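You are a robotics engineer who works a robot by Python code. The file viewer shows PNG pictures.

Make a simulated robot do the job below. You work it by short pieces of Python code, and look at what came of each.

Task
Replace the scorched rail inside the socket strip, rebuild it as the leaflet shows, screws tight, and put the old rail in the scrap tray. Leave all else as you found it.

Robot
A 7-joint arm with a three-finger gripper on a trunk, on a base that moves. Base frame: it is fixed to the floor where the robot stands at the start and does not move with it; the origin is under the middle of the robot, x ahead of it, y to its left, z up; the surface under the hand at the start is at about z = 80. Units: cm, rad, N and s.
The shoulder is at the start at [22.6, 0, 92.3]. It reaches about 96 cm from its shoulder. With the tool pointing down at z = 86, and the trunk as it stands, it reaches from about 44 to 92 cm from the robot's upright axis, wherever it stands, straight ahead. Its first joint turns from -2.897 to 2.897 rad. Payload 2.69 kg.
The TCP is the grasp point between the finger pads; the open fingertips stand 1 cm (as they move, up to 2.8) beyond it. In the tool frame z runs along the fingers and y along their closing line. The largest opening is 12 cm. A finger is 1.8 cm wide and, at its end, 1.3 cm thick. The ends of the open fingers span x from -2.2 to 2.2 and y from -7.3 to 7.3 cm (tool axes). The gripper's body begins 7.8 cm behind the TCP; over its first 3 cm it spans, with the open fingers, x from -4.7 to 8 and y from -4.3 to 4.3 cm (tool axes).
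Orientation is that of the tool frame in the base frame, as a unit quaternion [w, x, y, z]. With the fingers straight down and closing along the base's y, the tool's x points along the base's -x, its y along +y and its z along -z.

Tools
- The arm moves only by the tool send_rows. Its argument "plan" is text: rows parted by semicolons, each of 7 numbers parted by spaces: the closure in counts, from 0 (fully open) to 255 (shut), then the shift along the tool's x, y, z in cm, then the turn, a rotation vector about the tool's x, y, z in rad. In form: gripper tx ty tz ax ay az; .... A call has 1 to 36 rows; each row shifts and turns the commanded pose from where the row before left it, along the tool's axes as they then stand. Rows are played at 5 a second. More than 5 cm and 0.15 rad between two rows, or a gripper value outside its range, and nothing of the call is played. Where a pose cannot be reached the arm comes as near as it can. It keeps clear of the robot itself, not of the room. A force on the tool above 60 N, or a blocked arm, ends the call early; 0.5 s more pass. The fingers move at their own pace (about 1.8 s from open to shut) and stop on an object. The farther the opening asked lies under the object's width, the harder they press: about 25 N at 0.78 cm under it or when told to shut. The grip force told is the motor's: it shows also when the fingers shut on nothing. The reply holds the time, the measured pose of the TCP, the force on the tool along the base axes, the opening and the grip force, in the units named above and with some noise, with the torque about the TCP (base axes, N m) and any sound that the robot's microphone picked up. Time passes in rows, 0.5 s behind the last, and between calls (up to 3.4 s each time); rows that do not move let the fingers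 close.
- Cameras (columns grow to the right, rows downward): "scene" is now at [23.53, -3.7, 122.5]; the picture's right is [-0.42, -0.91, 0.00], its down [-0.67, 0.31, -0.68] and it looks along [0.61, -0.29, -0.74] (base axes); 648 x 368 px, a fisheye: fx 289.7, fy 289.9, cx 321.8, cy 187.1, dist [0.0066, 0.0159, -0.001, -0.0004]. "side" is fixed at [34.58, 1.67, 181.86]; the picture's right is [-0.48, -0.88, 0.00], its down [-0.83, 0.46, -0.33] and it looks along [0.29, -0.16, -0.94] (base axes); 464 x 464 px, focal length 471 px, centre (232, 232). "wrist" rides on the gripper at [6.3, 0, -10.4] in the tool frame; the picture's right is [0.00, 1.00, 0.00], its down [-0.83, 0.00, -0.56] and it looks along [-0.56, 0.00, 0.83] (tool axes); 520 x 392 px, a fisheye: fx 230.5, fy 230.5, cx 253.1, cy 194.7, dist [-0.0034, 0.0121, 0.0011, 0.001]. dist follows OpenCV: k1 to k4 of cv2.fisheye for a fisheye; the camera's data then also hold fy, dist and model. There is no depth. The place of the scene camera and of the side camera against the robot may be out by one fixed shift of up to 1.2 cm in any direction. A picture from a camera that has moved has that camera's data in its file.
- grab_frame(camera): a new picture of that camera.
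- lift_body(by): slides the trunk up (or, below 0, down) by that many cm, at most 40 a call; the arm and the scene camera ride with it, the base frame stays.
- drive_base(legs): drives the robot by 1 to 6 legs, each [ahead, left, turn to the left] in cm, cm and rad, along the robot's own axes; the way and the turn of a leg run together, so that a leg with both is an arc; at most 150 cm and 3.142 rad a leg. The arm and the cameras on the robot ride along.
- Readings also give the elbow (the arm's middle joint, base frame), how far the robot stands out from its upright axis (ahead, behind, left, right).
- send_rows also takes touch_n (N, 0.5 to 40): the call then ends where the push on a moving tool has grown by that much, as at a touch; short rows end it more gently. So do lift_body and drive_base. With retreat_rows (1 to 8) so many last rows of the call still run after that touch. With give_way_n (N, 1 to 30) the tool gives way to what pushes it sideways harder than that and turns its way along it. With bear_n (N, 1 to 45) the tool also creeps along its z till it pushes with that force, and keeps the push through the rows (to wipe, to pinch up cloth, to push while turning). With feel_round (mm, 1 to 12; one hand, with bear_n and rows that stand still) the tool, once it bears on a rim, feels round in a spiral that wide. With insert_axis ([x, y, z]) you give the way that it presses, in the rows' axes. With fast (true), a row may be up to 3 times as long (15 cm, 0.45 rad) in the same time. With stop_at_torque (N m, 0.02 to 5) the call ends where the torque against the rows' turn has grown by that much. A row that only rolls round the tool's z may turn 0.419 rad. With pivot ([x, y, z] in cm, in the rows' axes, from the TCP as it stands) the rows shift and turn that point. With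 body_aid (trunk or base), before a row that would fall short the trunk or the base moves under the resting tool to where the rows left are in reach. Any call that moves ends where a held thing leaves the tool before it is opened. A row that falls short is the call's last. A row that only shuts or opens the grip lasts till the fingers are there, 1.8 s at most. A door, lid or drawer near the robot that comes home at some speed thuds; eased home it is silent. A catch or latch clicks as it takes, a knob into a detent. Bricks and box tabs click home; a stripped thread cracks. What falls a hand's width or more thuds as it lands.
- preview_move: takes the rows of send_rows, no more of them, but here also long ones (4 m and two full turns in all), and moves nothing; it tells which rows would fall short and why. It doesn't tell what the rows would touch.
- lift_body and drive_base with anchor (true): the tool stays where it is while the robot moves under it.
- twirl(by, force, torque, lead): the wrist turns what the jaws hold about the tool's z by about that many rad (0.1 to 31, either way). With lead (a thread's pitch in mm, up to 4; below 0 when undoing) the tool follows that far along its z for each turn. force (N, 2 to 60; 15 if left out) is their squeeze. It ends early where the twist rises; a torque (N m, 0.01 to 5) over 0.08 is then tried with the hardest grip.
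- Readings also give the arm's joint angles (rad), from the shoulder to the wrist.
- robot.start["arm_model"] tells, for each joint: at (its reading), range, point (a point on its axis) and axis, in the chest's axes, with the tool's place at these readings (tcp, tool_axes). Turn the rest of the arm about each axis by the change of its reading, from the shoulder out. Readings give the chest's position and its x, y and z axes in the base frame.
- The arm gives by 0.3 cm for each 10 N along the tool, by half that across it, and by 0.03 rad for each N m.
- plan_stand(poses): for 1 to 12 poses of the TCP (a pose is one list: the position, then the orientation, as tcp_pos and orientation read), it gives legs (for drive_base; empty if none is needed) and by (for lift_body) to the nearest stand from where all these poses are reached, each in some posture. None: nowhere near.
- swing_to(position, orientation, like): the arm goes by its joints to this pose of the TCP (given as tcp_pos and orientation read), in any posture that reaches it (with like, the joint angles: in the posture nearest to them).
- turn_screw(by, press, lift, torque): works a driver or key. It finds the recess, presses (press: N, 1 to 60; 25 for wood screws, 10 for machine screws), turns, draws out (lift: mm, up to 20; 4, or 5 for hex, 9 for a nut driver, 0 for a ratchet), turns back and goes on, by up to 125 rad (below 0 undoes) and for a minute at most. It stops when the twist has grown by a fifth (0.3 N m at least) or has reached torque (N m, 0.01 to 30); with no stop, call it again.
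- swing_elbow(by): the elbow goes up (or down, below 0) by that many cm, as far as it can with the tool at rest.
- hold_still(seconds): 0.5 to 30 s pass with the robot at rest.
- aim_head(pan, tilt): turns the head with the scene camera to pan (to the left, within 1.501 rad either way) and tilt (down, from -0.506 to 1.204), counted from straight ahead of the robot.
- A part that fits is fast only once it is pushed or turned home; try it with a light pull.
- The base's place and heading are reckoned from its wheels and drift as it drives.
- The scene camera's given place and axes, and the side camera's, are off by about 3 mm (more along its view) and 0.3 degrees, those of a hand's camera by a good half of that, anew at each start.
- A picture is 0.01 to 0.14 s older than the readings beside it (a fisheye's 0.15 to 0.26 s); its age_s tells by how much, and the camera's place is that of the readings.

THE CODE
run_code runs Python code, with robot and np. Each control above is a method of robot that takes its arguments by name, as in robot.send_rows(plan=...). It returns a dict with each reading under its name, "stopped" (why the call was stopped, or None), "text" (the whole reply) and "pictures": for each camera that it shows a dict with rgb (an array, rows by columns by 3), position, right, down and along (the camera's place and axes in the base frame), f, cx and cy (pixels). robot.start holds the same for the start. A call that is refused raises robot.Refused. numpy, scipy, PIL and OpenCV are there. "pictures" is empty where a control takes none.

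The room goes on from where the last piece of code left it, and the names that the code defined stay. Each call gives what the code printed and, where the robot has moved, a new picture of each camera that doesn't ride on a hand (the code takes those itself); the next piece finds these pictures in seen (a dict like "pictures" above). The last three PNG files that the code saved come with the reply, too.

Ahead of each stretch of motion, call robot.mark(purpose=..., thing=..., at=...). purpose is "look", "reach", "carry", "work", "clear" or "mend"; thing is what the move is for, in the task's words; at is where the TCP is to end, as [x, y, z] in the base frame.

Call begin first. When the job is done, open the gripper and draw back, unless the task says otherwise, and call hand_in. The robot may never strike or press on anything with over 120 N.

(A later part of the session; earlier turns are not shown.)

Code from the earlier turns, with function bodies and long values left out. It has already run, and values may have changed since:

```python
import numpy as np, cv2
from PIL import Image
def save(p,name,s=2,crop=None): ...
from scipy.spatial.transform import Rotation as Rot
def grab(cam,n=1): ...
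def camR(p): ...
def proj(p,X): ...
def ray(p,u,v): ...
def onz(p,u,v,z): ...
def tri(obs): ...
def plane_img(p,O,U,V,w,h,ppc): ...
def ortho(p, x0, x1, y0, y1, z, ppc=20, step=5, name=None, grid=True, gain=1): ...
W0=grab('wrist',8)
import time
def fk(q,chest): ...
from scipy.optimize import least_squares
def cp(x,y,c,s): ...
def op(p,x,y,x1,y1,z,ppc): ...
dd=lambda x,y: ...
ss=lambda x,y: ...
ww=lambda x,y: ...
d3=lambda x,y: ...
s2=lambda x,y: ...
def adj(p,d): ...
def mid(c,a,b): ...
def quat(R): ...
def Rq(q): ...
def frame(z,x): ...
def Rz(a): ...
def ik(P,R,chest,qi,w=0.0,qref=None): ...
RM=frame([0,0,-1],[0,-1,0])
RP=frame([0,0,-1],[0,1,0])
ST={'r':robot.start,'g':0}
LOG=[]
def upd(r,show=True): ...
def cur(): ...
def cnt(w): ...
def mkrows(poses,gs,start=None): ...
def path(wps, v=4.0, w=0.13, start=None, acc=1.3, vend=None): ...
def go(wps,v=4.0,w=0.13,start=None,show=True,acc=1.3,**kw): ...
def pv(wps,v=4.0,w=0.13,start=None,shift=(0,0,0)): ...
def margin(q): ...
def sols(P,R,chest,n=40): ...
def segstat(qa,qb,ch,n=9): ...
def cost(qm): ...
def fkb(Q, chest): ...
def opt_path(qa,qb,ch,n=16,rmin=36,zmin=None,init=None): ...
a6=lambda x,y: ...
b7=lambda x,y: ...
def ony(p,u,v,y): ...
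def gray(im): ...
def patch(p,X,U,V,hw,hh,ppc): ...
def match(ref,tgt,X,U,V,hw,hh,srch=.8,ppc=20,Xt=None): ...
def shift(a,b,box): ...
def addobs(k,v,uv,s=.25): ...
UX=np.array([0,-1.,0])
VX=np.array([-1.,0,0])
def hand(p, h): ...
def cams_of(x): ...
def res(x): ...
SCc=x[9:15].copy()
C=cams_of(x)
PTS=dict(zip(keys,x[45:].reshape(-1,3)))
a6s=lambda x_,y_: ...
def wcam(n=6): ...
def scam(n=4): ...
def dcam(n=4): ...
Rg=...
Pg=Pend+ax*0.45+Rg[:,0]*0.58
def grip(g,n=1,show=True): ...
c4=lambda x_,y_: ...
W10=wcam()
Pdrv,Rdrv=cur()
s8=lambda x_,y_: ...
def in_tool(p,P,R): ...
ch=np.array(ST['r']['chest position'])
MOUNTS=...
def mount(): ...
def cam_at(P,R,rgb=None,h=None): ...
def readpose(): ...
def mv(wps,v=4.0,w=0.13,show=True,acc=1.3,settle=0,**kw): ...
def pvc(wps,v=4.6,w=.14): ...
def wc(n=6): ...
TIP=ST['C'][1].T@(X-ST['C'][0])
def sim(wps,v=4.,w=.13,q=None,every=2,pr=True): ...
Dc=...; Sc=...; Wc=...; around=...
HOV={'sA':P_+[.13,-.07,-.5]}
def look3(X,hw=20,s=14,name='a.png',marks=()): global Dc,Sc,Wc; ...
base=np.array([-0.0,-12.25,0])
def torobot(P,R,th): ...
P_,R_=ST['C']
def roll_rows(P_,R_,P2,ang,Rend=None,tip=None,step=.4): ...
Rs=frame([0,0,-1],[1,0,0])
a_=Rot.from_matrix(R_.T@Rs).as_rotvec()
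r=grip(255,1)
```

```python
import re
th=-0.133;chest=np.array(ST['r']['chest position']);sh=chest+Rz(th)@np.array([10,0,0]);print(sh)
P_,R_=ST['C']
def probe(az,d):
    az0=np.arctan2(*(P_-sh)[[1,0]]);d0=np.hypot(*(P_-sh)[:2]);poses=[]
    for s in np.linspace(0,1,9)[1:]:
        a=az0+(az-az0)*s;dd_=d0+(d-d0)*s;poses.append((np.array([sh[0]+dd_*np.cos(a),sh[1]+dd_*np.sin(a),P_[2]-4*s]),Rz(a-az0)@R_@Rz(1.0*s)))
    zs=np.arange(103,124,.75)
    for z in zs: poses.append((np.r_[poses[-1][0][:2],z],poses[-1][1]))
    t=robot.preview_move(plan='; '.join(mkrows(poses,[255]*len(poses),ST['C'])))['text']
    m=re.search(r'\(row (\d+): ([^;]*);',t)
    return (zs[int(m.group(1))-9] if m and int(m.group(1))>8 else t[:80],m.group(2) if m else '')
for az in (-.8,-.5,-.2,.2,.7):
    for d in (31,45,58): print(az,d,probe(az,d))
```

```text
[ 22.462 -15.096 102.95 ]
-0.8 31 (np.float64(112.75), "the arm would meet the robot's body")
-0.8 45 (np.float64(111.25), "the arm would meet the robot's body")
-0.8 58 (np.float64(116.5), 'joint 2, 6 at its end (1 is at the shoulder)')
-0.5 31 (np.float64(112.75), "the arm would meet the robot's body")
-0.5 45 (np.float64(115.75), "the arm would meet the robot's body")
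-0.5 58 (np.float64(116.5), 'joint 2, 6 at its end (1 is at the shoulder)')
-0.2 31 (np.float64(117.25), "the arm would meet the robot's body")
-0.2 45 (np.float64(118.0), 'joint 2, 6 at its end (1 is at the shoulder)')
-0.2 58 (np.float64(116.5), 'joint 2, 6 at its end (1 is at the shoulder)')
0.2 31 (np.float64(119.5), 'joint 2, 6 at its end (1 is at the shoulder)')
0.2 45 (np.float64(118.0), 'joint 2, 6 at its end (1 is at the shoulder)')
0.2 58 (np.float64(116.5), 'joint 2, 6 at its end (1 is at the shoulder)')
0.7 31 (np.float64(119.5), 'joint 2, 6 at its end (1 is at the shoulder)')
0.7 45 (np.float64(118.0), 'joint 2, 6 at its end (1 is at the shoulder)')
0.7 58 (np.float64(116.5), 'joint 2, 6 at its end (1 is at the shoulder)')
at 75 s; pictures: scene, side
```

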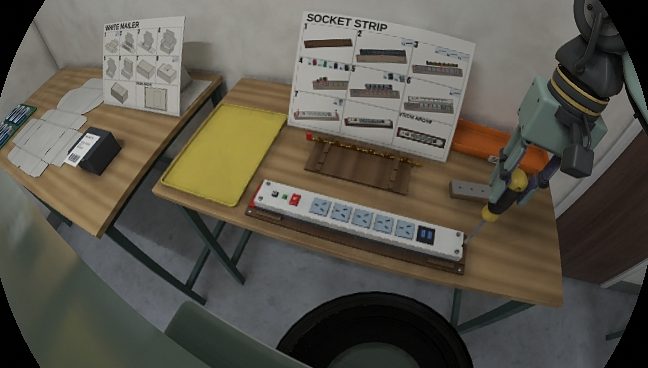

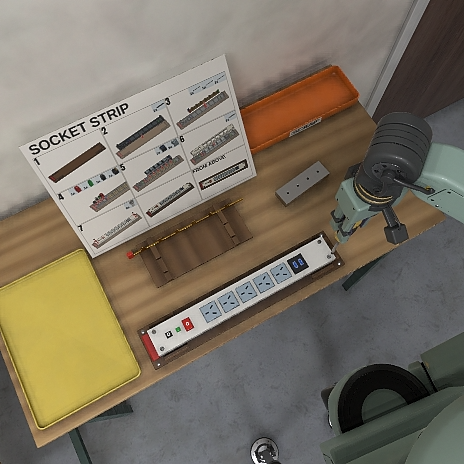

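```python
def chestof(b,th): return np.r_[np.array(b)+(Rz(th)@[12.8,0.1,0])[:2],102.95]
cb=np.array([-0.15,-12.31]);cth=-0.133
def tocur(P,R,b,th):
    # a world pose, as it would lie against the robot at (b,th), put against the robot as it stands
    Z=Rz(cth-th);return Z@(np.array(P)-np.r_[b,0])+np.r_[cb,0],Z@R
def ikw(P,R,chest,th,qi):
    Z=Rz(-th);return ik(Z@(np.array(P)-chest),Z@R,np.zeros(3),np.array(qi,float))
for b,th in (((2,-8),-.75),((3,-6),-.8),((0,-12.3),-.7)):
    c_=chestof(b,th);print(b,th,'shoulder',(c_+Rz(th)@[10,0,0]).round(1))
    for nm,P_,R_,qi in (('sA hi',PTS['sA']+[0,0,19.3],Rs,[1.,2.16,-1.1,2.15,-.8,1.6,.8]),('sC',PTS['sC']+[0,0,19.3],Rs,[-.5,2.0,-1.07,2.,-.97,1.75,1.7]),('drv',Pdrv,Rdrv,[1.4,0,-.4,2.1,-1.5,1.65,-1]),('drvback',Pdrv-[6,0,0],Rdrv,[1.4,0,-.4,2.1,-1.5,1.65,-1]),('drv0',Pg,Rg,[1.2,.2,-.4,1.9,-1.4,1.65,-1]),('mod',[50.8,-23,85],RP,[.5,1.9,-1.4,2.3,-1.2,1.4,-.5]),('yel',[58,24,84],RP,[-.9,1.9,-1.9,1.3,-1,1.4,0]),('scrap',[84,-44,85],RP,[0,1.9,-2,.6,-1,1.6,-1])):
        q,e=ikw(P_,R_,c_,th,qi);p,r_=tocur(P_,R_,b,th);ps=robot.plan_stand(poses=[list(map(float,p))+quat(r_)])
        print('  ',nm,q.round(2),'e %.2f'%e,ps['legs'],ps['by'])
```

```text
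(2, -8) -0.75 shoulder [ 18.8 -23.5 103. ]
   sA hi [ 0.85  2.16 -1.05  2.18 -0.8   1.59  0.75] e 0.00 [] 0.0
   sC [-0.59  2.   -1.26  1.77 -1.08  1.76  1.72] e 0.00 [] 0.0
   drv [ 1.33 -0.21 -0.43  2.33 -1.64  1.72 -1.01] e 0.00 [] 0.0
   drvback [ 1.41 -0.18 -0.33  2.31 -1.52  1.86 -0.99] e 0.00 [] 0.0
   drv0 [ 1.08  0.13 -0.52  2.04 -1.52  1.66 -1.1 ] e 0.00 [] 0.0
   mod [ 0.47  1.9  -1.51  2.4  -1.3   1.37 -0.41] e 0.00 [] 0.0
   yel [-1.03  1.92 -1.92  1.29 -1.13  1.35 -0.11] e 0.00 [[0.0, 7.5, 0.0]] 0.0
   scrap [-0.06  1.83 -1.97  0.84 -1.11  1.46 -1.5 ] e 0.00 [[15.0, 0.0, 0.0]] 0.0
(3, -6) -0.8 shoulder [ 19.  -22.3 103. ]
   sA hi [ 0.84  2.16 -1.05  2.18 -0.8   1.59  0.71] e 0.00 [] 0.0
   sC [-0.6   2.01 -1.25  1.8  -1.06  1.76  1.72] e 0.00 [] 0.0
   drv [ 1.31 -0.17 -0.46  2.3  -1.64  1.71 -1.  ] e 0.00 [] 0.0
   drvback [ 1.39 -0.14 -0.37  2.28 -1.52  1.85 -0.99] e 0.00 [] 0.0
   drv0 [ 1.05  0.16 -0.55  2.01 -1.5   1.65 -1.1 ] e 0.00 [] 0.0
   mod [ 0.46  1.9  -1.51  2.41 -1.3   1.37 -0.44] e 0.00 [] 0.0
   yel [-1.04  1.92 -1.91  1.34 -1.14  1.34 -0.1 ] e 0.00 [[0.0, 7.5, 0.0]] 0.0
   scrap [-0.1   1.83 -1.97  0.82 -1.11  1.47 -1.53] e 0.00 [[15.0, 0.0, 0.0]] 0.0
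(0, -12.3) -0.7 shoulder [ 17.5 -26.9 103. ]
   sA hi [ 0.77  2.16 -1.07  2.16 -0.81  1.59  0.86] e 0.00 [] 0.0
   sC [-0.65  2.   -1.31  1.64 -1.12  1.78  1.7 ] e 0.00 [] 0.0
   drv [ 1.32 -0.32 -0.39  2.42 -1.68  1.72 -1.03] e 0.00 [] 0.0
   drvback [ 1.41 -0.29 -0.28  2.4  -1.54  1.87 -1.01] e 0.00 [] 0.0
   drv0 [ 1.09  0.04 -0.51  2.13 -1.57  1.65 -1.08] e 0.00 [] 0.0
   mod [ 0.39  1.91 -1.53  2.36 -1.3   1.36 -0.33] e 0.00 [] 0.0
   yel [-1.09  1.87 -1.95  1.09 -1.13  1.39 -0.18] e 0.00 [[0.0, 7.5, 0.0]] 0.0
   scrap [-0.07  1.83 -1.98  0.82 -1.1   1.47 -1.46] e 0.00 [[15.0, 0.0, 0.0]] 0.0
at 75 s; pictures: scene, side
```

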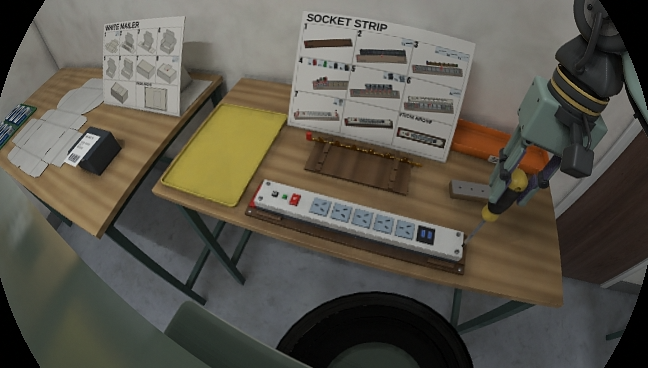

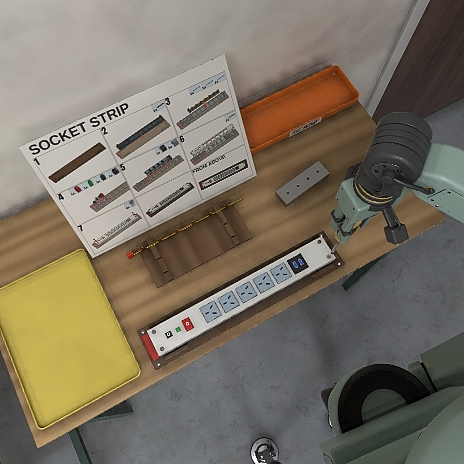

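```python
r=upd(robot.drive_base(legs=[[0,7.2,-0.667]],anchor=True));print(r['robot x, y, heading'],r['elbow'])
```

```text
t 75.7 tcp [49.02, -29.84, 106.19] q [-0.013, 0.048, 0.999, 0.001] F [0.2, -0.1, -1.1] T [0.01, 0.0, 0.0] w 3.36 gf 25.8 stop: None
    joint angles: [1.534, 1.953, -0.946, 2.14, -0.874, 1.847, -2.391]
    cut short: leg 1
[0.06, -11.84, -0.173] [20.64, -48.4, 118.09]
at 76 s; pictures: scene, side
```

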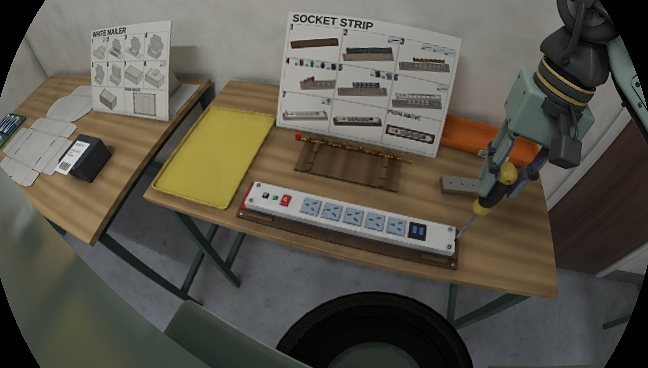

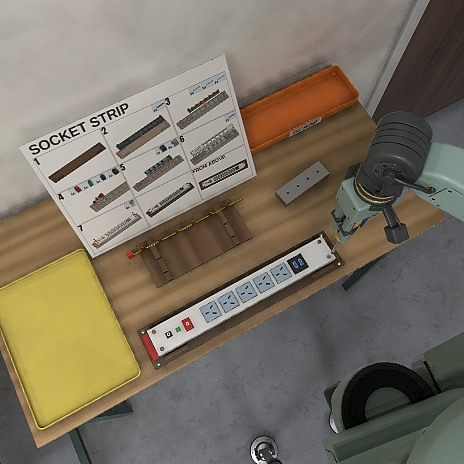

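```python
b0=np.array([.06,-11.84]);th0=-.173;dth=-.8-th0
v_=(Rz(-(th0+dth/2))@np.r_[np.array([3,-6])-b0,0])[:2]/np.sinc(dth/2/np.pi);print(v_,dth)
r=upd(robot.drive_base(legs=[[float(v_[0]),float(v_[1]),float(dth)]]));print(r['robot x, y, heading'],r['elbow'])
r=upd(robot.aim_head(pan=0.95,tilt=0.95))
ST['C']=readpose();P_,R_=ST['C'];print(P_+R_@TIP)
PA=PTS['sA']+[0,0,1.6]-Rs@TIP
a_=Rot.from_matrix(R_.T@Rs).as_rotvec();print(a_)
```

```text
[-0.134  6.645] -0.627
t 78.0 tcp [31.05, -49.93, 106.04] q [-0.011, 0.365, 0.931, 0.004] F [0.1, 0.5, -0.8] T [-0.03, 0.03, -0.05] w 3.36 gf 24.7 stop: None
    joint angles: [1.534, 1.955, -0.946, 2.14, -0.874, 1.847, -2.391]
[3.09, -6.12, -0.826] [-2.77, -47.98, 118.29]
t 79.3 tcp [31.02, -49.94, 106.04] q [-0.011, 0.365, 0.931, 0.004] F [-0.2, -0.3, -1.3] T [-0.02, 0.04, 0.02] w 3.36 gf 25.1 stop: None
    joint angles: [1.534, 1.953, -0.946, 2.14, -0.874, 1.847, -2.391]
[ 30.976 -49.91   86.97 ]
[-0.029 -0.013  2.394]
at 79 s; pictures: scene, side
```

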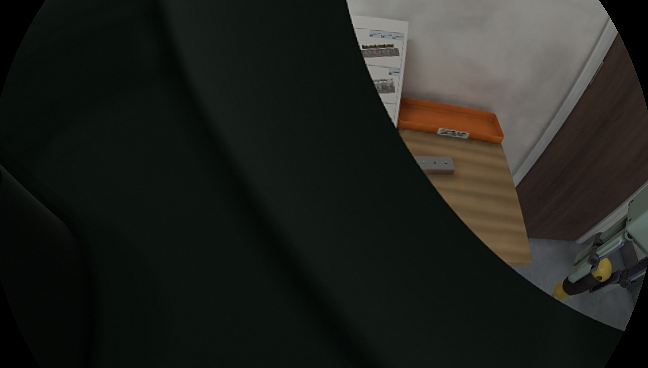

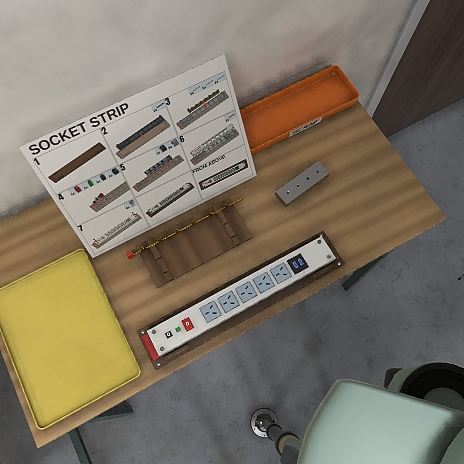

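```python
upd(robot.aim_head(pan=0.45,tilt=0.9),False)
mid_=np.array([43.5,-41,106.6])
wps=[(mid_,R_@Rot.from_rotvec(a_*.55).as_matrix()),(PA,Rs)]
pvc(wps)
robot.mark(purpose='carry',thing='screwdriver to the first cover screw',at=[float(v) for v in PA])
r=mv(wps,v=3.5,w=.145,settle=3);print(r['elbow'])
tipw=ST['C'][0]+ST['C'][1]@TIP
look3(PTS['sA'],marks=[PTS['sA'],tipw]);save(Wc,'w.png',2)
```

```text
20 rows: every row is in reach
t 85.3 tcp [49.31, -29.8, 105.47] q [-0.001, 1.0, 0.002, -0.003] F [0.1, -0.1, -0.4] T [-0.04, 0.0, 0.02] w 3.36 gf 25.0 stop: None
    mean force: [0.23, -0.23, -0.78]
    joint angles: [0.658, 2.005, -0.998, 2.126, -0.888, 1.768, 0.838]
    joints allow a turn about the tool's z of: [2.269, -4.014]
    resid [0.03 0.02 0.  ] [1.4 4.7 5.5]
[23.86, -53.81, 119.8]
crop (231, 84) 14
crop (292, 201) 14
crop (308, 236) 14
at 85 s; pictures: scene, side, a.png, w.png
```

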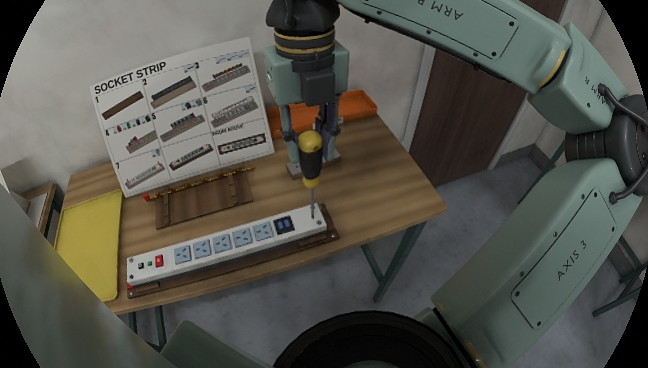

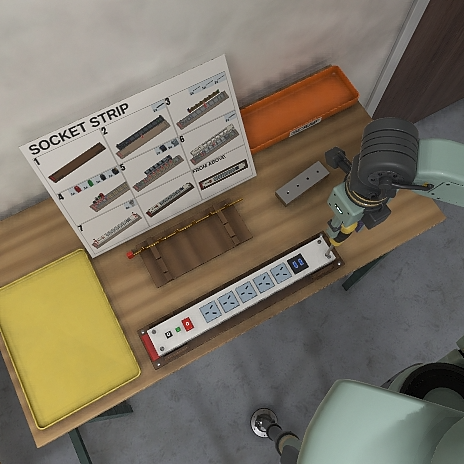

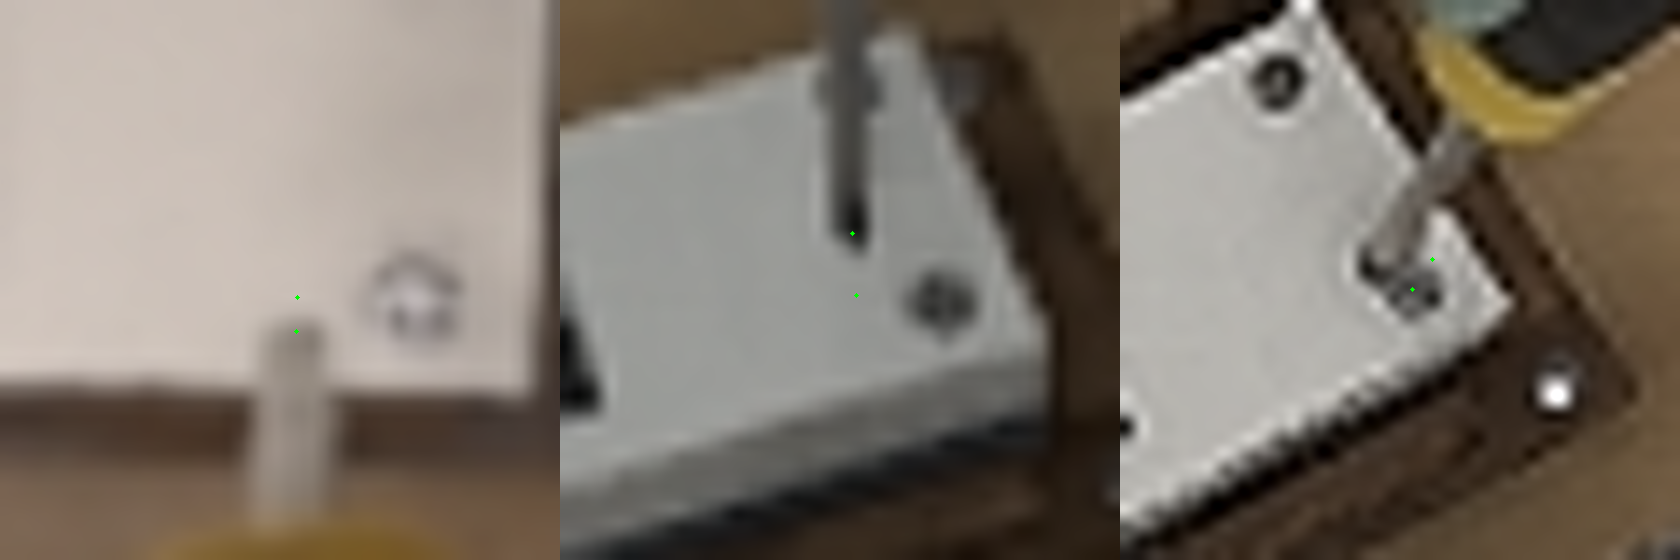

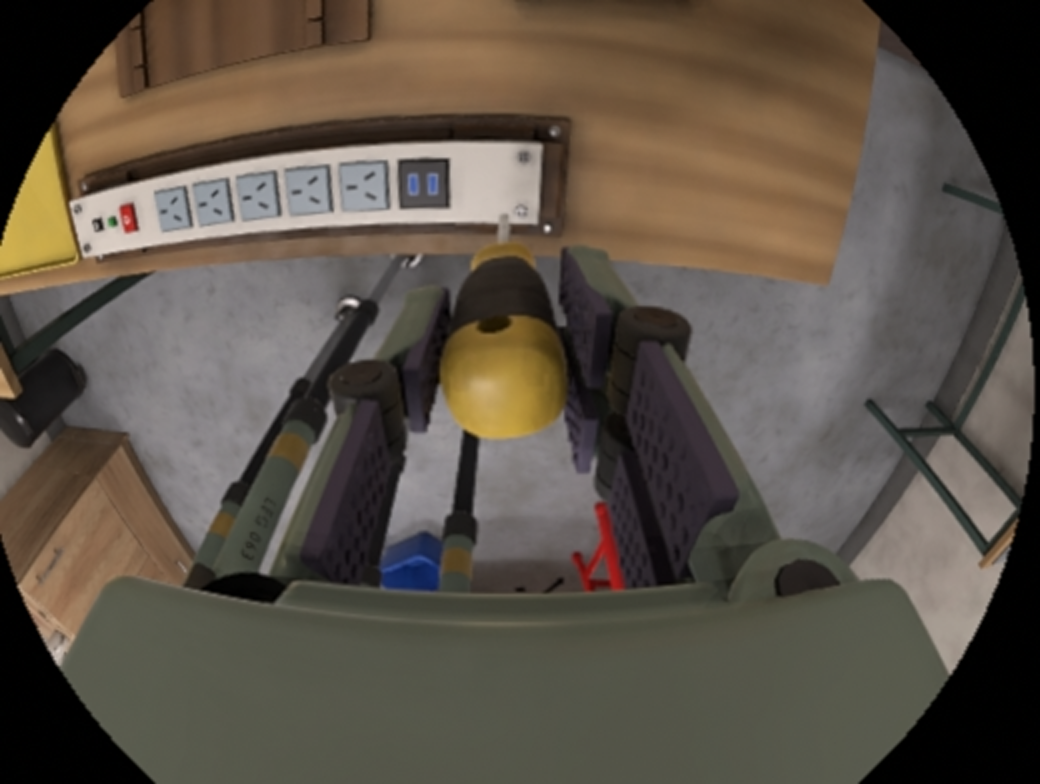

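```python
REF=dict(C['W0']);REF['rgb']=W0['rgb']
def xf(p,th,t):
    q=dict(p);Z=Rz(th);q['position']=Z@p['position']+t
    for k in ['right','down','along']: q[k]=Z@p[k]
    return q
def strip_obs(cam,ref=None,srch=1.6,thr=.75):
    o=[]
    for i in range(8):
        X=PTS['m%d'%i];Y,c=match(ref or REF,cam,X,UX,VX,1.3,1.3,srch)
        if c>thr: o.append((X,proj(cam,Y)))
    return o
def fit_planar(cam,o,free_z=False):
    X=np.array([a for a,b in o]);U=np.array([b for a,b in o])
    f=lambda v:(proj(xf(cam,v[0],np.r_[v[1:3],v[3] if free_z else 0]),X)-U).ravel()
    s=least_squares(f,np.zeros(4));return s.x,np.std(s.fun)
Pr,Rr=readpose();Wr=cam_at(Pr,Rr,Wc['rgb'])
for nm,c in (('tracked',Wc),('read',Wr),('scene',Sc)):
    o=strip_obs(c,srch=1.9);print(nm,len(o),fit_planar(c,o),fit_planar(c,o,True))
```

```text
tracked 8 (array([ 0.029, -0.777, -0.276,  0.   ]), np.float64(0.13179908589749784)) (array([ 0.029, -0.761, -0.33 ,  0.106]), np.float64(0.05559764068990471))
read 8 (array([ 0.023, -0.545, -0.05 ,  0.   ]), np.float64(0.08367699013561687)) (array([ 0.023, -0.536, -0.081,  0.059]), np.float64(0.05054101048409393))
scene 8 (array([ 0.024, -0.181, -0.126,  0.   ]), np.float64(0.06838039050111265)) (array([ 0.024, -0.187, -0.127,  0.01 ]), np.float64(0.06803473368332412))
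at 85 s; pictures: none, as the robot has not moved
```

```python
ODO={'th':0.024,'t':np.array([-0.58,-0.09,0])}
def o2w(P,R=None):
    Z=Rz(ODO['th']);return (Z@np.array(P,float)+ODO['t'],Z@R) if R is not None else Z@np.array(P,float)+ODO['t']
def w2o(P): return Rz(-ODO['th'])@(np.array(P,float)-ODO['t'])
def cur(): return o2w(ST['r']['tcp_pos'],Rq(ST['r']['orientation']))
_grab=grab
def grab(cam,n=1):
    p=_grab(cam,n);return p if cam=='side' else xf(p,ODO['th'],ODO['t'])
def readpose():
    p=grab('wrist');P1,R1=cur();m=mount()
    R2_=camR(p).T@camR(m)
    if not ST.get('lastm') is ST['r'] : MOUNTS.append((R1.T@(p['position']-P1),camR(p)@R1));ST['lastm']=ST['r']
    Rm=Rot.from_matrix(np.array([R1,R2_])).mean().as_matrix()
    return (P1+p['position']-Rm@m['position'])/2,Rm
def mark(purpose,thing,at): robot.mark(purpose=purpose,thing=thing,at=[round(float(v),2) for v in w2o(at)])
def chest_w():
    A=np.array(ST['r']['chest axes']);return o2w(ST['r']['chest position']),np.arctan2(A[0][1],A[0][0])+ODO['th']
def sim(wps,v=4.,w=.13,q=None,every=2,pr=True):
    q=np.array(ST['r']['joint angles']) if q is None else q;c_,th=chest_w()
    poses,_=path(wps,v,w,ST['C']);mt=99
    for i,(p,r) in enumerate(poses):
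        q,e=ikw(p,r,c_,th,q);E=Rz(th)@fk(q,np.zeros(3))[2][3]+c_;mt=min(mt,np.hypot(max(44-E[0],0),max(E[2]-80,0)))
        if pr and (i%every==0 or i==len(poses)-1): print(q.round(2),'e %.2f'%e,'elbow',E.round(0),'tcp',p.round(1))
    return q,mt
ST['C']=readpose()
# scene camera: new correction by the strip
Sraw=grab('scene',4);S_=adj(Sraw,np.r_[0,0,SCc[2],SCc[3:]]);v_,e_=fit_planar(S_,strip_obs(S_,srch=1.6));print(v_,e_)
SFIX=v_.copy()
def scam(n=4): return xf(adj(grab('scene',n),np.r_[0,0,SCc[2],SCc[3:]]),SFIX[0],np.r_[SFIX[1:3],0])
Wc=wc();v_,e_=fit_planar(Wc,strip_obs(Wc));print(v_,e_)
TIPUV=np.array([251.4,107.4])
sA_seen=onz(Wc,*cp(412,298,(231,84),14),84.76);print('screw seen at',sA_seen)
P_,R_=ST['C'];d_=ray(Wc,*TIPUV);t_=Wc['position']+d_*(19.07-(R_.T@(Wc['position']-P_))[2])/(R_.T@d_)[2];TIP=R_.T@(t_-P_);print('tip',t_,TIP)
print(mount()['position'])
HOV['sA']=sA_seen+[0,0,.7]-Rs@TIP
mark('work','near right cover screw',HOV['sA'])
mv([(HOV['sA'],Rs)],v=.7,settle=2)
tipw=ST['C'][0]+ST['C'][1]@TIP
look3(PTS['sA'],marks=[PTS['sA'],tipw])
```

```text
[-0.     0.07  -0.432  0.   ] 0.06529230879268988
[-0.001  0.034  0.046  0.   ] 0.08664582810691572
screw seen at [ 49.082 -29.744  84.76 ]
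tip [ 49.03  -28.603  86.365] [-0.381 -0.051 19.07 ]
[  6.23    0.043 -10.394]
t 86.8 tcp [49.39, -30.91, 104.49] q [-0.001, 1.0, -0.014, 0.003] F [0.0, 0.6, 0.2] T [0.0, 0.04, -0.02] w 3.36 gf 24.8 stop: None
    mean force: [0.49, 0.11, -0.8]
    joint angles: [0.691, 1.986, -1.012, 2.145, -0.915, 1.756, 0.845]
    joints allow a turn about the tool's z of: [2.269, -4.014]
    resid [ 0.12 -0.03  0.  ] [ 1.  -6.1 -5.5]
crop (231, 86) 14
crop (298, 202) 14
crop (308, 236) 14
at 87 s; pictures: scene, side, a.png
```

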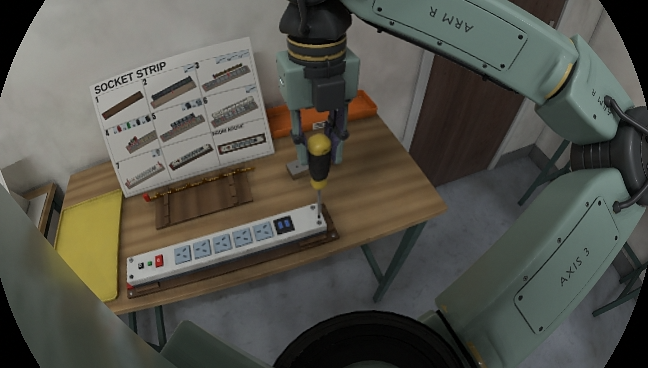

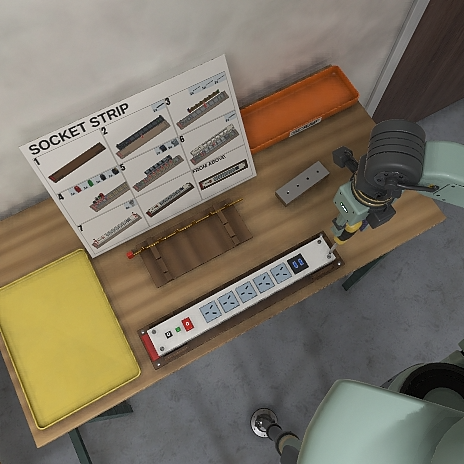

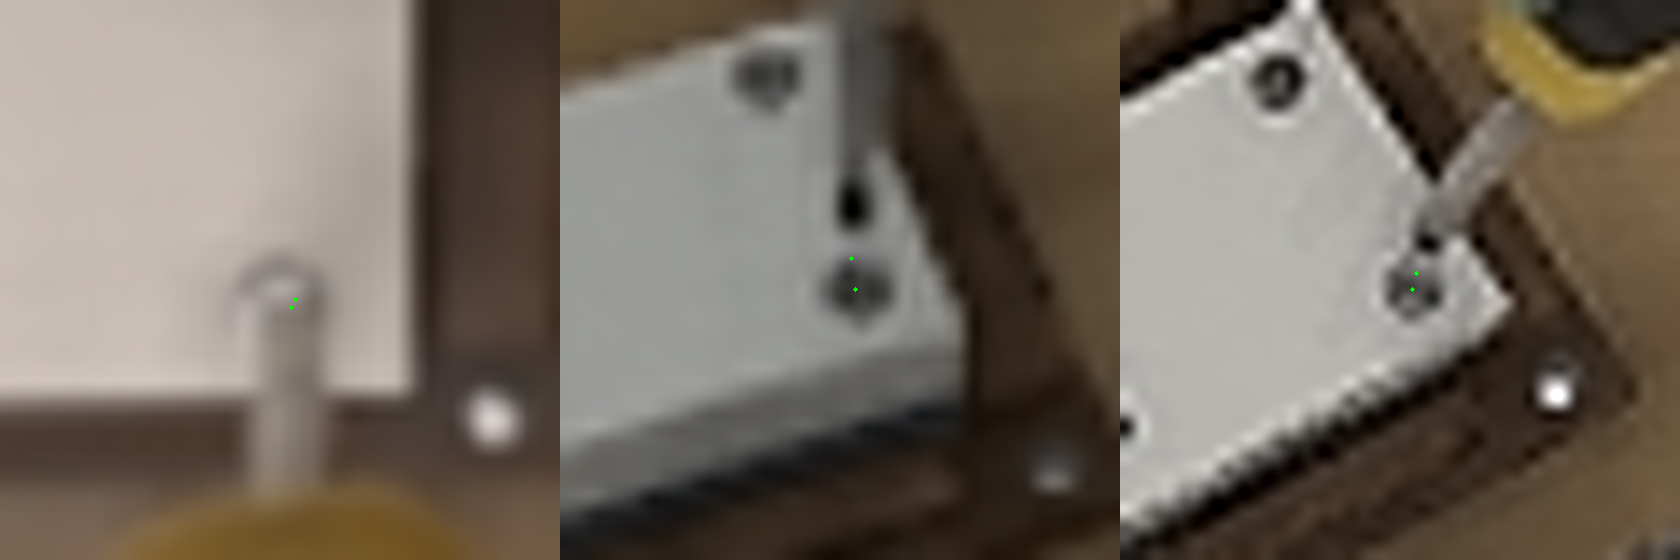

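```python
def rel_tip(Xs,obs):
    # obs: (camera, screw pixel, tip pixel); returns tip minus screw
    def f(d): return np.concatenate([((proj(c,Xs+d)-proj(c,Xs))-(np.array(t)-np.array(s)))*w for c,s,t,w in obs])
    s=least_squares(f,np.zeros(3));return s.x,s.fun.round(2)
o=[(Sc,cp(857-560,286,(298,202),14),cp(853-560,233,(298,202),14),1),(Dc,cp(1413-1120,287,(308,236),14),cp(1424-1120,254,(308,236),14),1),(Wc,cp(282,299,(231,86),14),TIPUV,1)]
print(rel_tip(PTS['sA'],o),rel_tip(PTS['sA'],o[:2]))
print(fit_planar(Wc,strip_obs(Wc),True))
W2c=wc();print(shift(Wc,W2c,(100,60,300,120)))
Image.fromarray(np.hstack([around(p,PTS['sA']+[0,0,3],36,8) for p in (W2c,scam(8),dcam(8))])).save('a.png')
```

```text
(array([ 0.177, -0.073,  1.091]), array([ 0.27, -0.05,  0.05,  0.05, -0.19, -0.07])) (array([ 0.178, -0.036,  1.116]), array([ 0.08, -0.07, -0.08,  0.09]))
(array([-0.007,  0.306,  0.176,  0.051]), np.float64(0.05487826683690496))
[-0.002 -0.001]
crop (215, 76) 8
crop (282, 177) 8
crop (295, 216) 8
at 87 s; pictures: a.png
```

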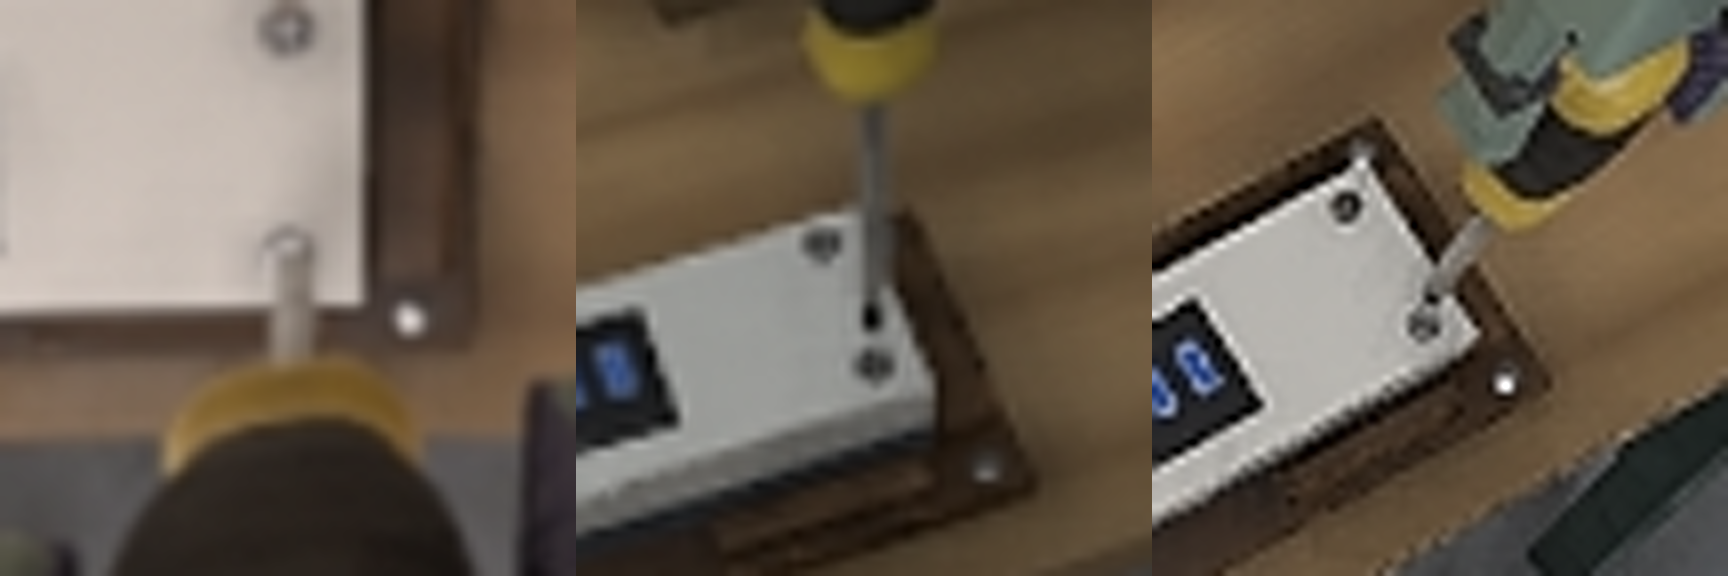

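```python
P_,R_=ST['C'];mv([(P_+[-.17,.06,-.25],R_)],v=.5,show=False);HOV['sA']=ST['C'][0]
def screw(by,press=14,lift=4,torque=None):
    kw=dict(by=by,press=press,lift=lift)
    if torque: kw['torque']=torque
    r=upd(robot.turn_screw(**kw))
    upd(robot.hold_still(seconds=.5),False);ST['C']=readpose();print('tip',ST['C'][0]+ST['C'][1]@TIP,'lean',np.degrees(np.arccos(-ST['C'][1][2,2])).round(1));return r
screw(-25)
look3(PTS['sA']);save(Wc,'w.png',2)
```

```text
t 142.5 tcp [48.71, -30.88, 104.3] q [-0.011, -0.132, 0.991, 0.001] F [-0.5, 0.6, -0.3] T [0.03, 0.04, 0.03] w 3.36 gf 25.0 stop: None
    joint angles: [0.503, 1.73, -0.899, 2.15, -1.009, 2.026, -2.395]
    turned: -6.685
tip [ 48.922 -29.763  85.178] lean 1.2
crop (231, 87) 14
crop (298, 201) 14
crop (308, 236) 14
at 143 s; pictures: scene, side, a.png, w.png
```

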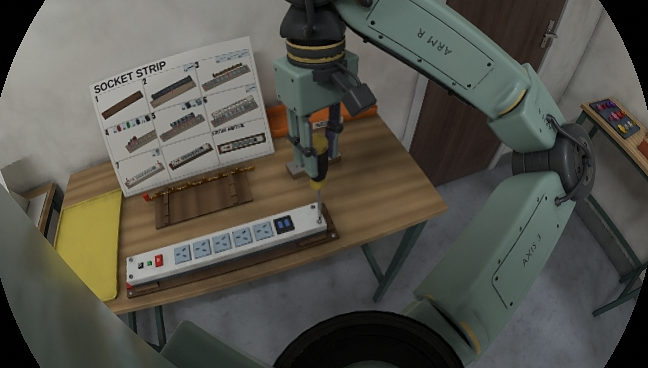

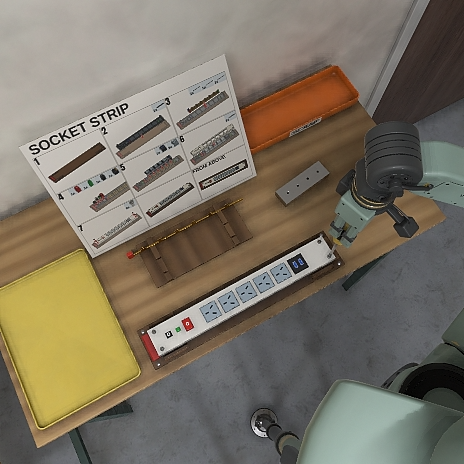

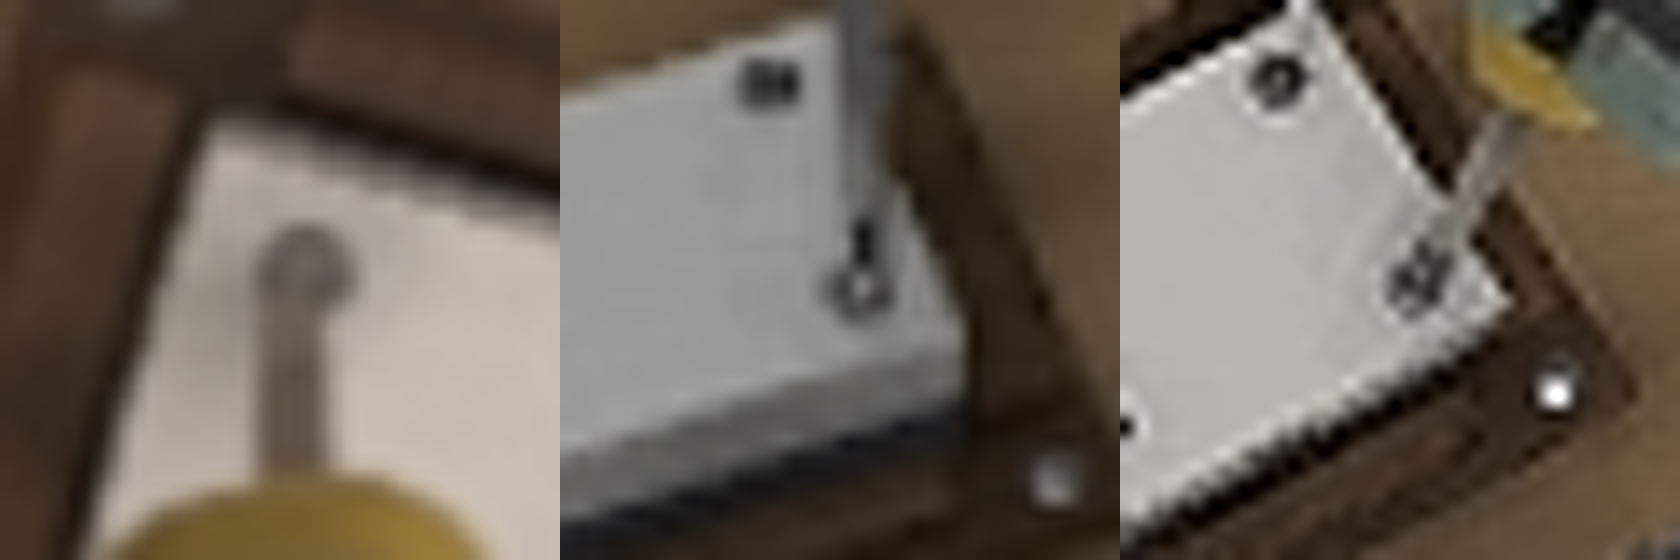

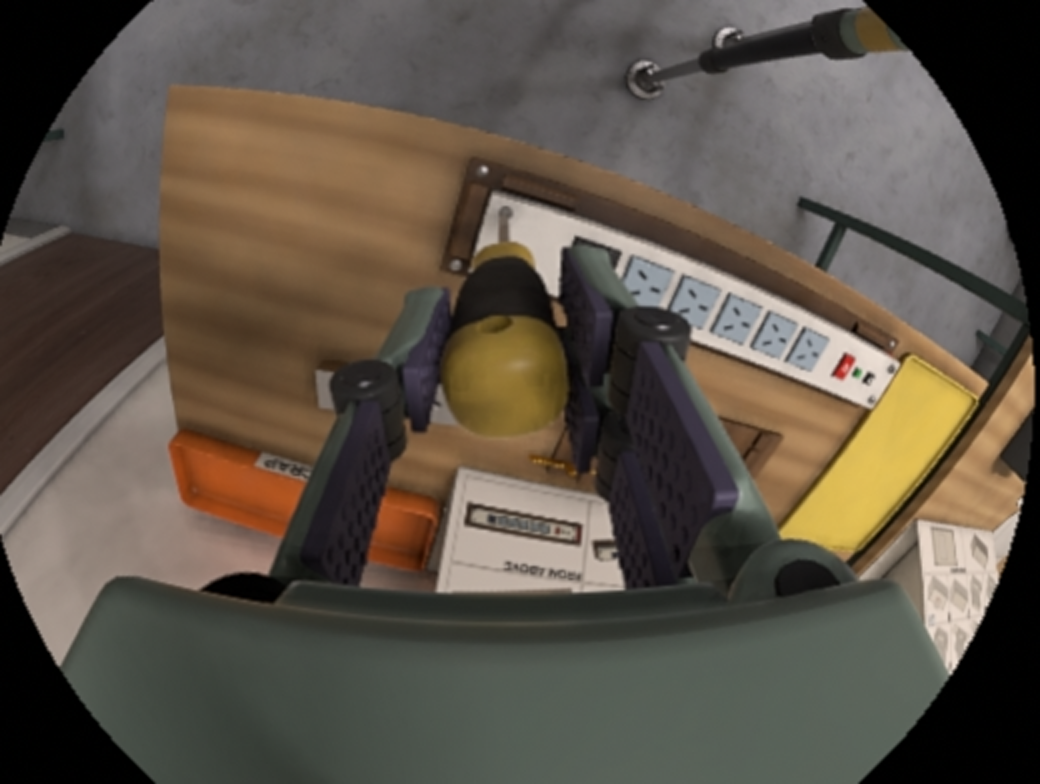

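```python
t0=time.time(); screw(-25); print('wall', time.time()-t0)
look3(PTS['sA'])
```

```text
t 192.7 tcp [48.74, -30.81, 104.44] q [-0.007, 0.004, 1.0, -0.002] F [1.4, -0.1, -1.1] T [0.02, -0.02, 0.01] w 3.36 gf 24.7 stop: None
    joint angles: [0.499, 1.735, -0.892, 2.147, -1.005, 2.026, -2.119]
    turned: -19.024
tip [ 48.978 -29.89   85.378] lean 0.8
wall 50.47721028327942
crop (232, 86) 14
crop (298, 201) 14
crop (308, 236) 14
at 193 s; pictures: scene, side, a.png
```

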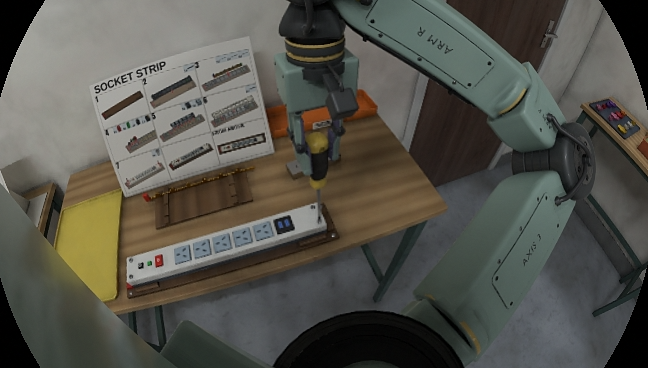

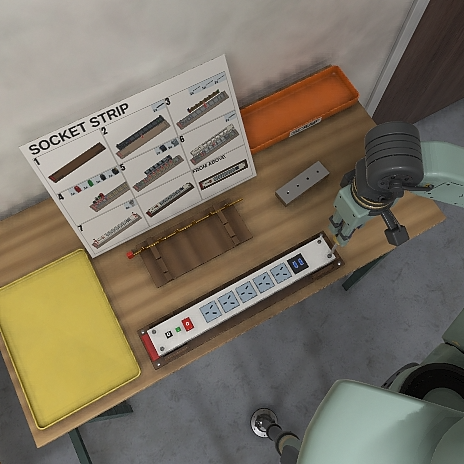

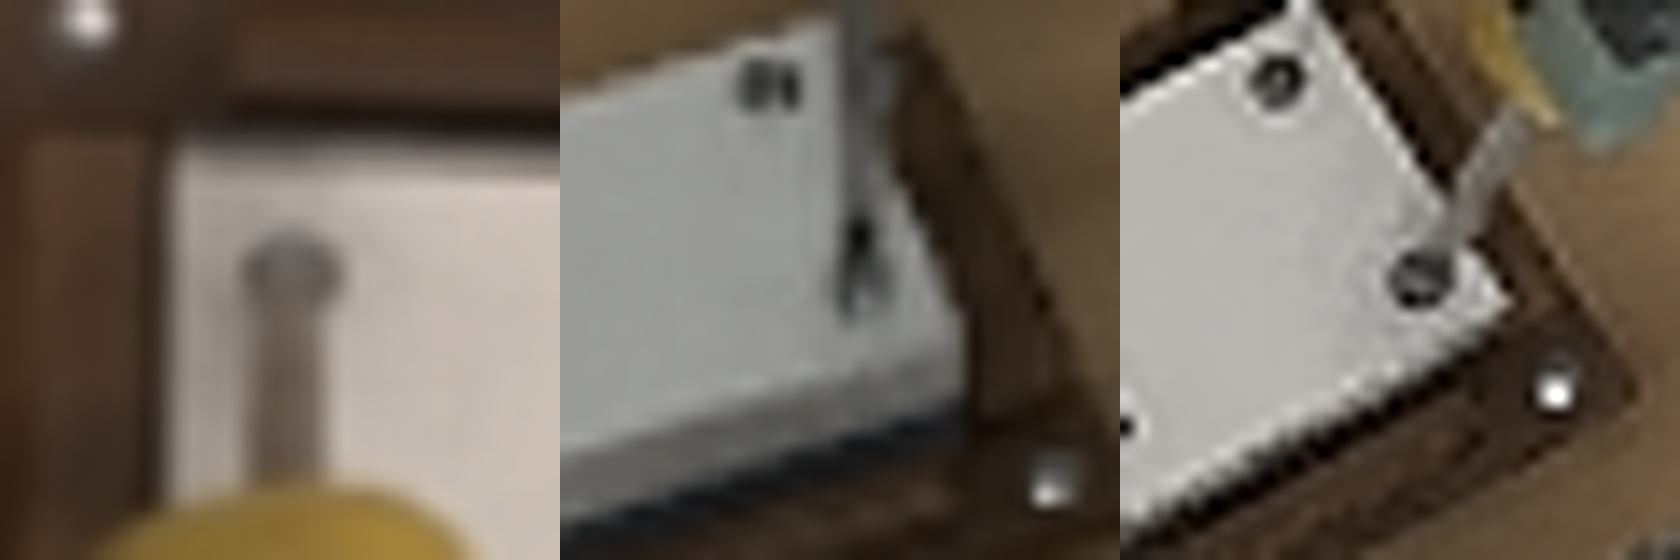

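```python
screw(-25)
look3(PTS['sA'])
```

```text
t 238.9 tcp [48.72, -30.76, 104.71] q [-0.005, -0.147, 0.989, -0.003] F [0.3, 1.1, -1.0] T [0.0, -0.01, 0.03] w 3.32 gf 25.0 stop: None
    joint angles: [0.501, 1.74, -0.888, 2.145, -1.007, 2.026, -2.424]
    turned: -13.073
tip [ 49.04  -29.848  85.614] lean 0.8
crop (232, 86) 14
crop (298, 202) 14
crop (308, 236) 14
at 239 s; pictures: scene, side, a.png
```

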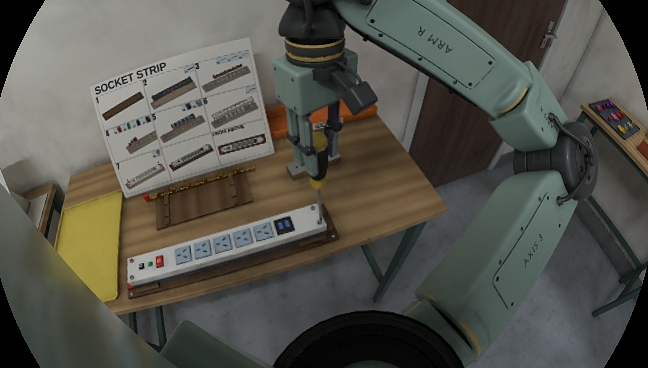

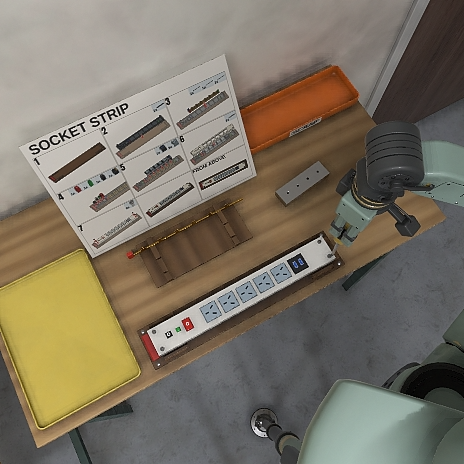

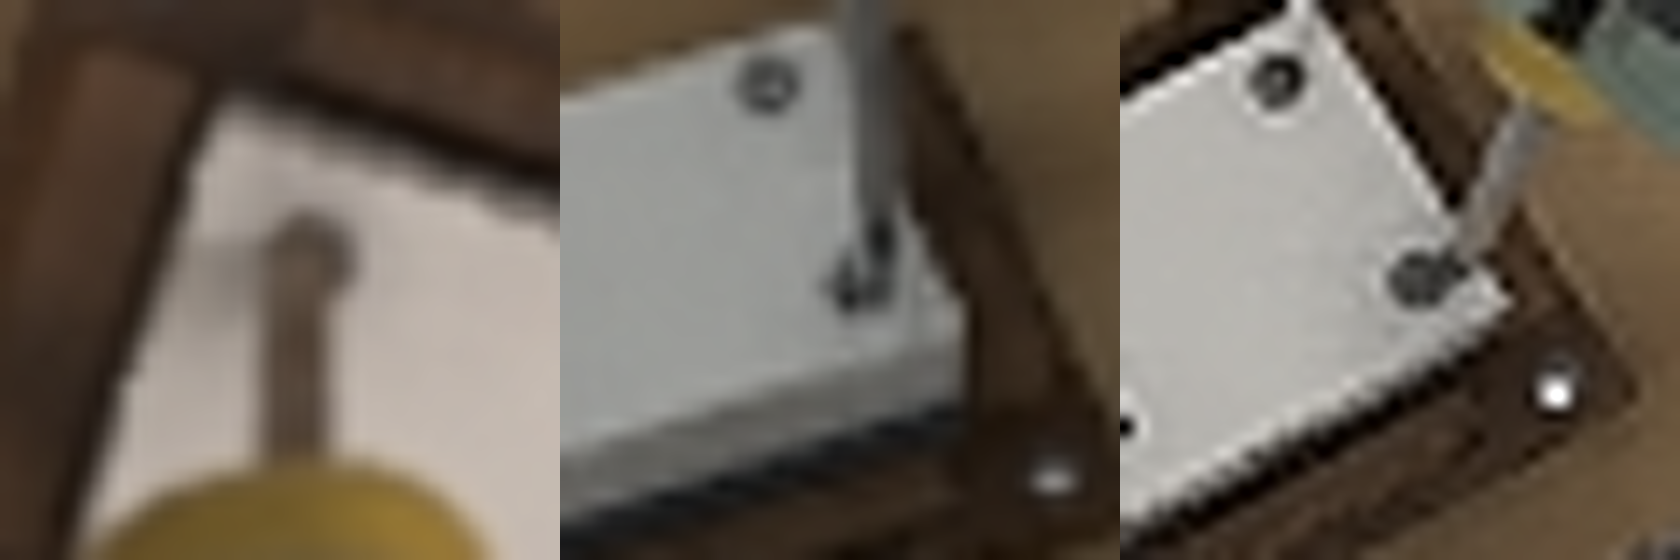

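```python
Image.fromarray(np.hstack([cv2.resize(p['rgb'][95:230,205:300],None,fx=8,fy=8,interpolation=cv2.INTER_CUBIC) for p in (W10,Wc)])).save('b.png')
Image.fromarray(np.hstack([around(p,PTS['sA']+[0,0,5],44,9) for p in (scam(8),dcam(8))])).save('a.png')
```

```text
crop (274, 164) 9
crop (289, 205) 9
at 239 s; pictures: b.png, a.png
```

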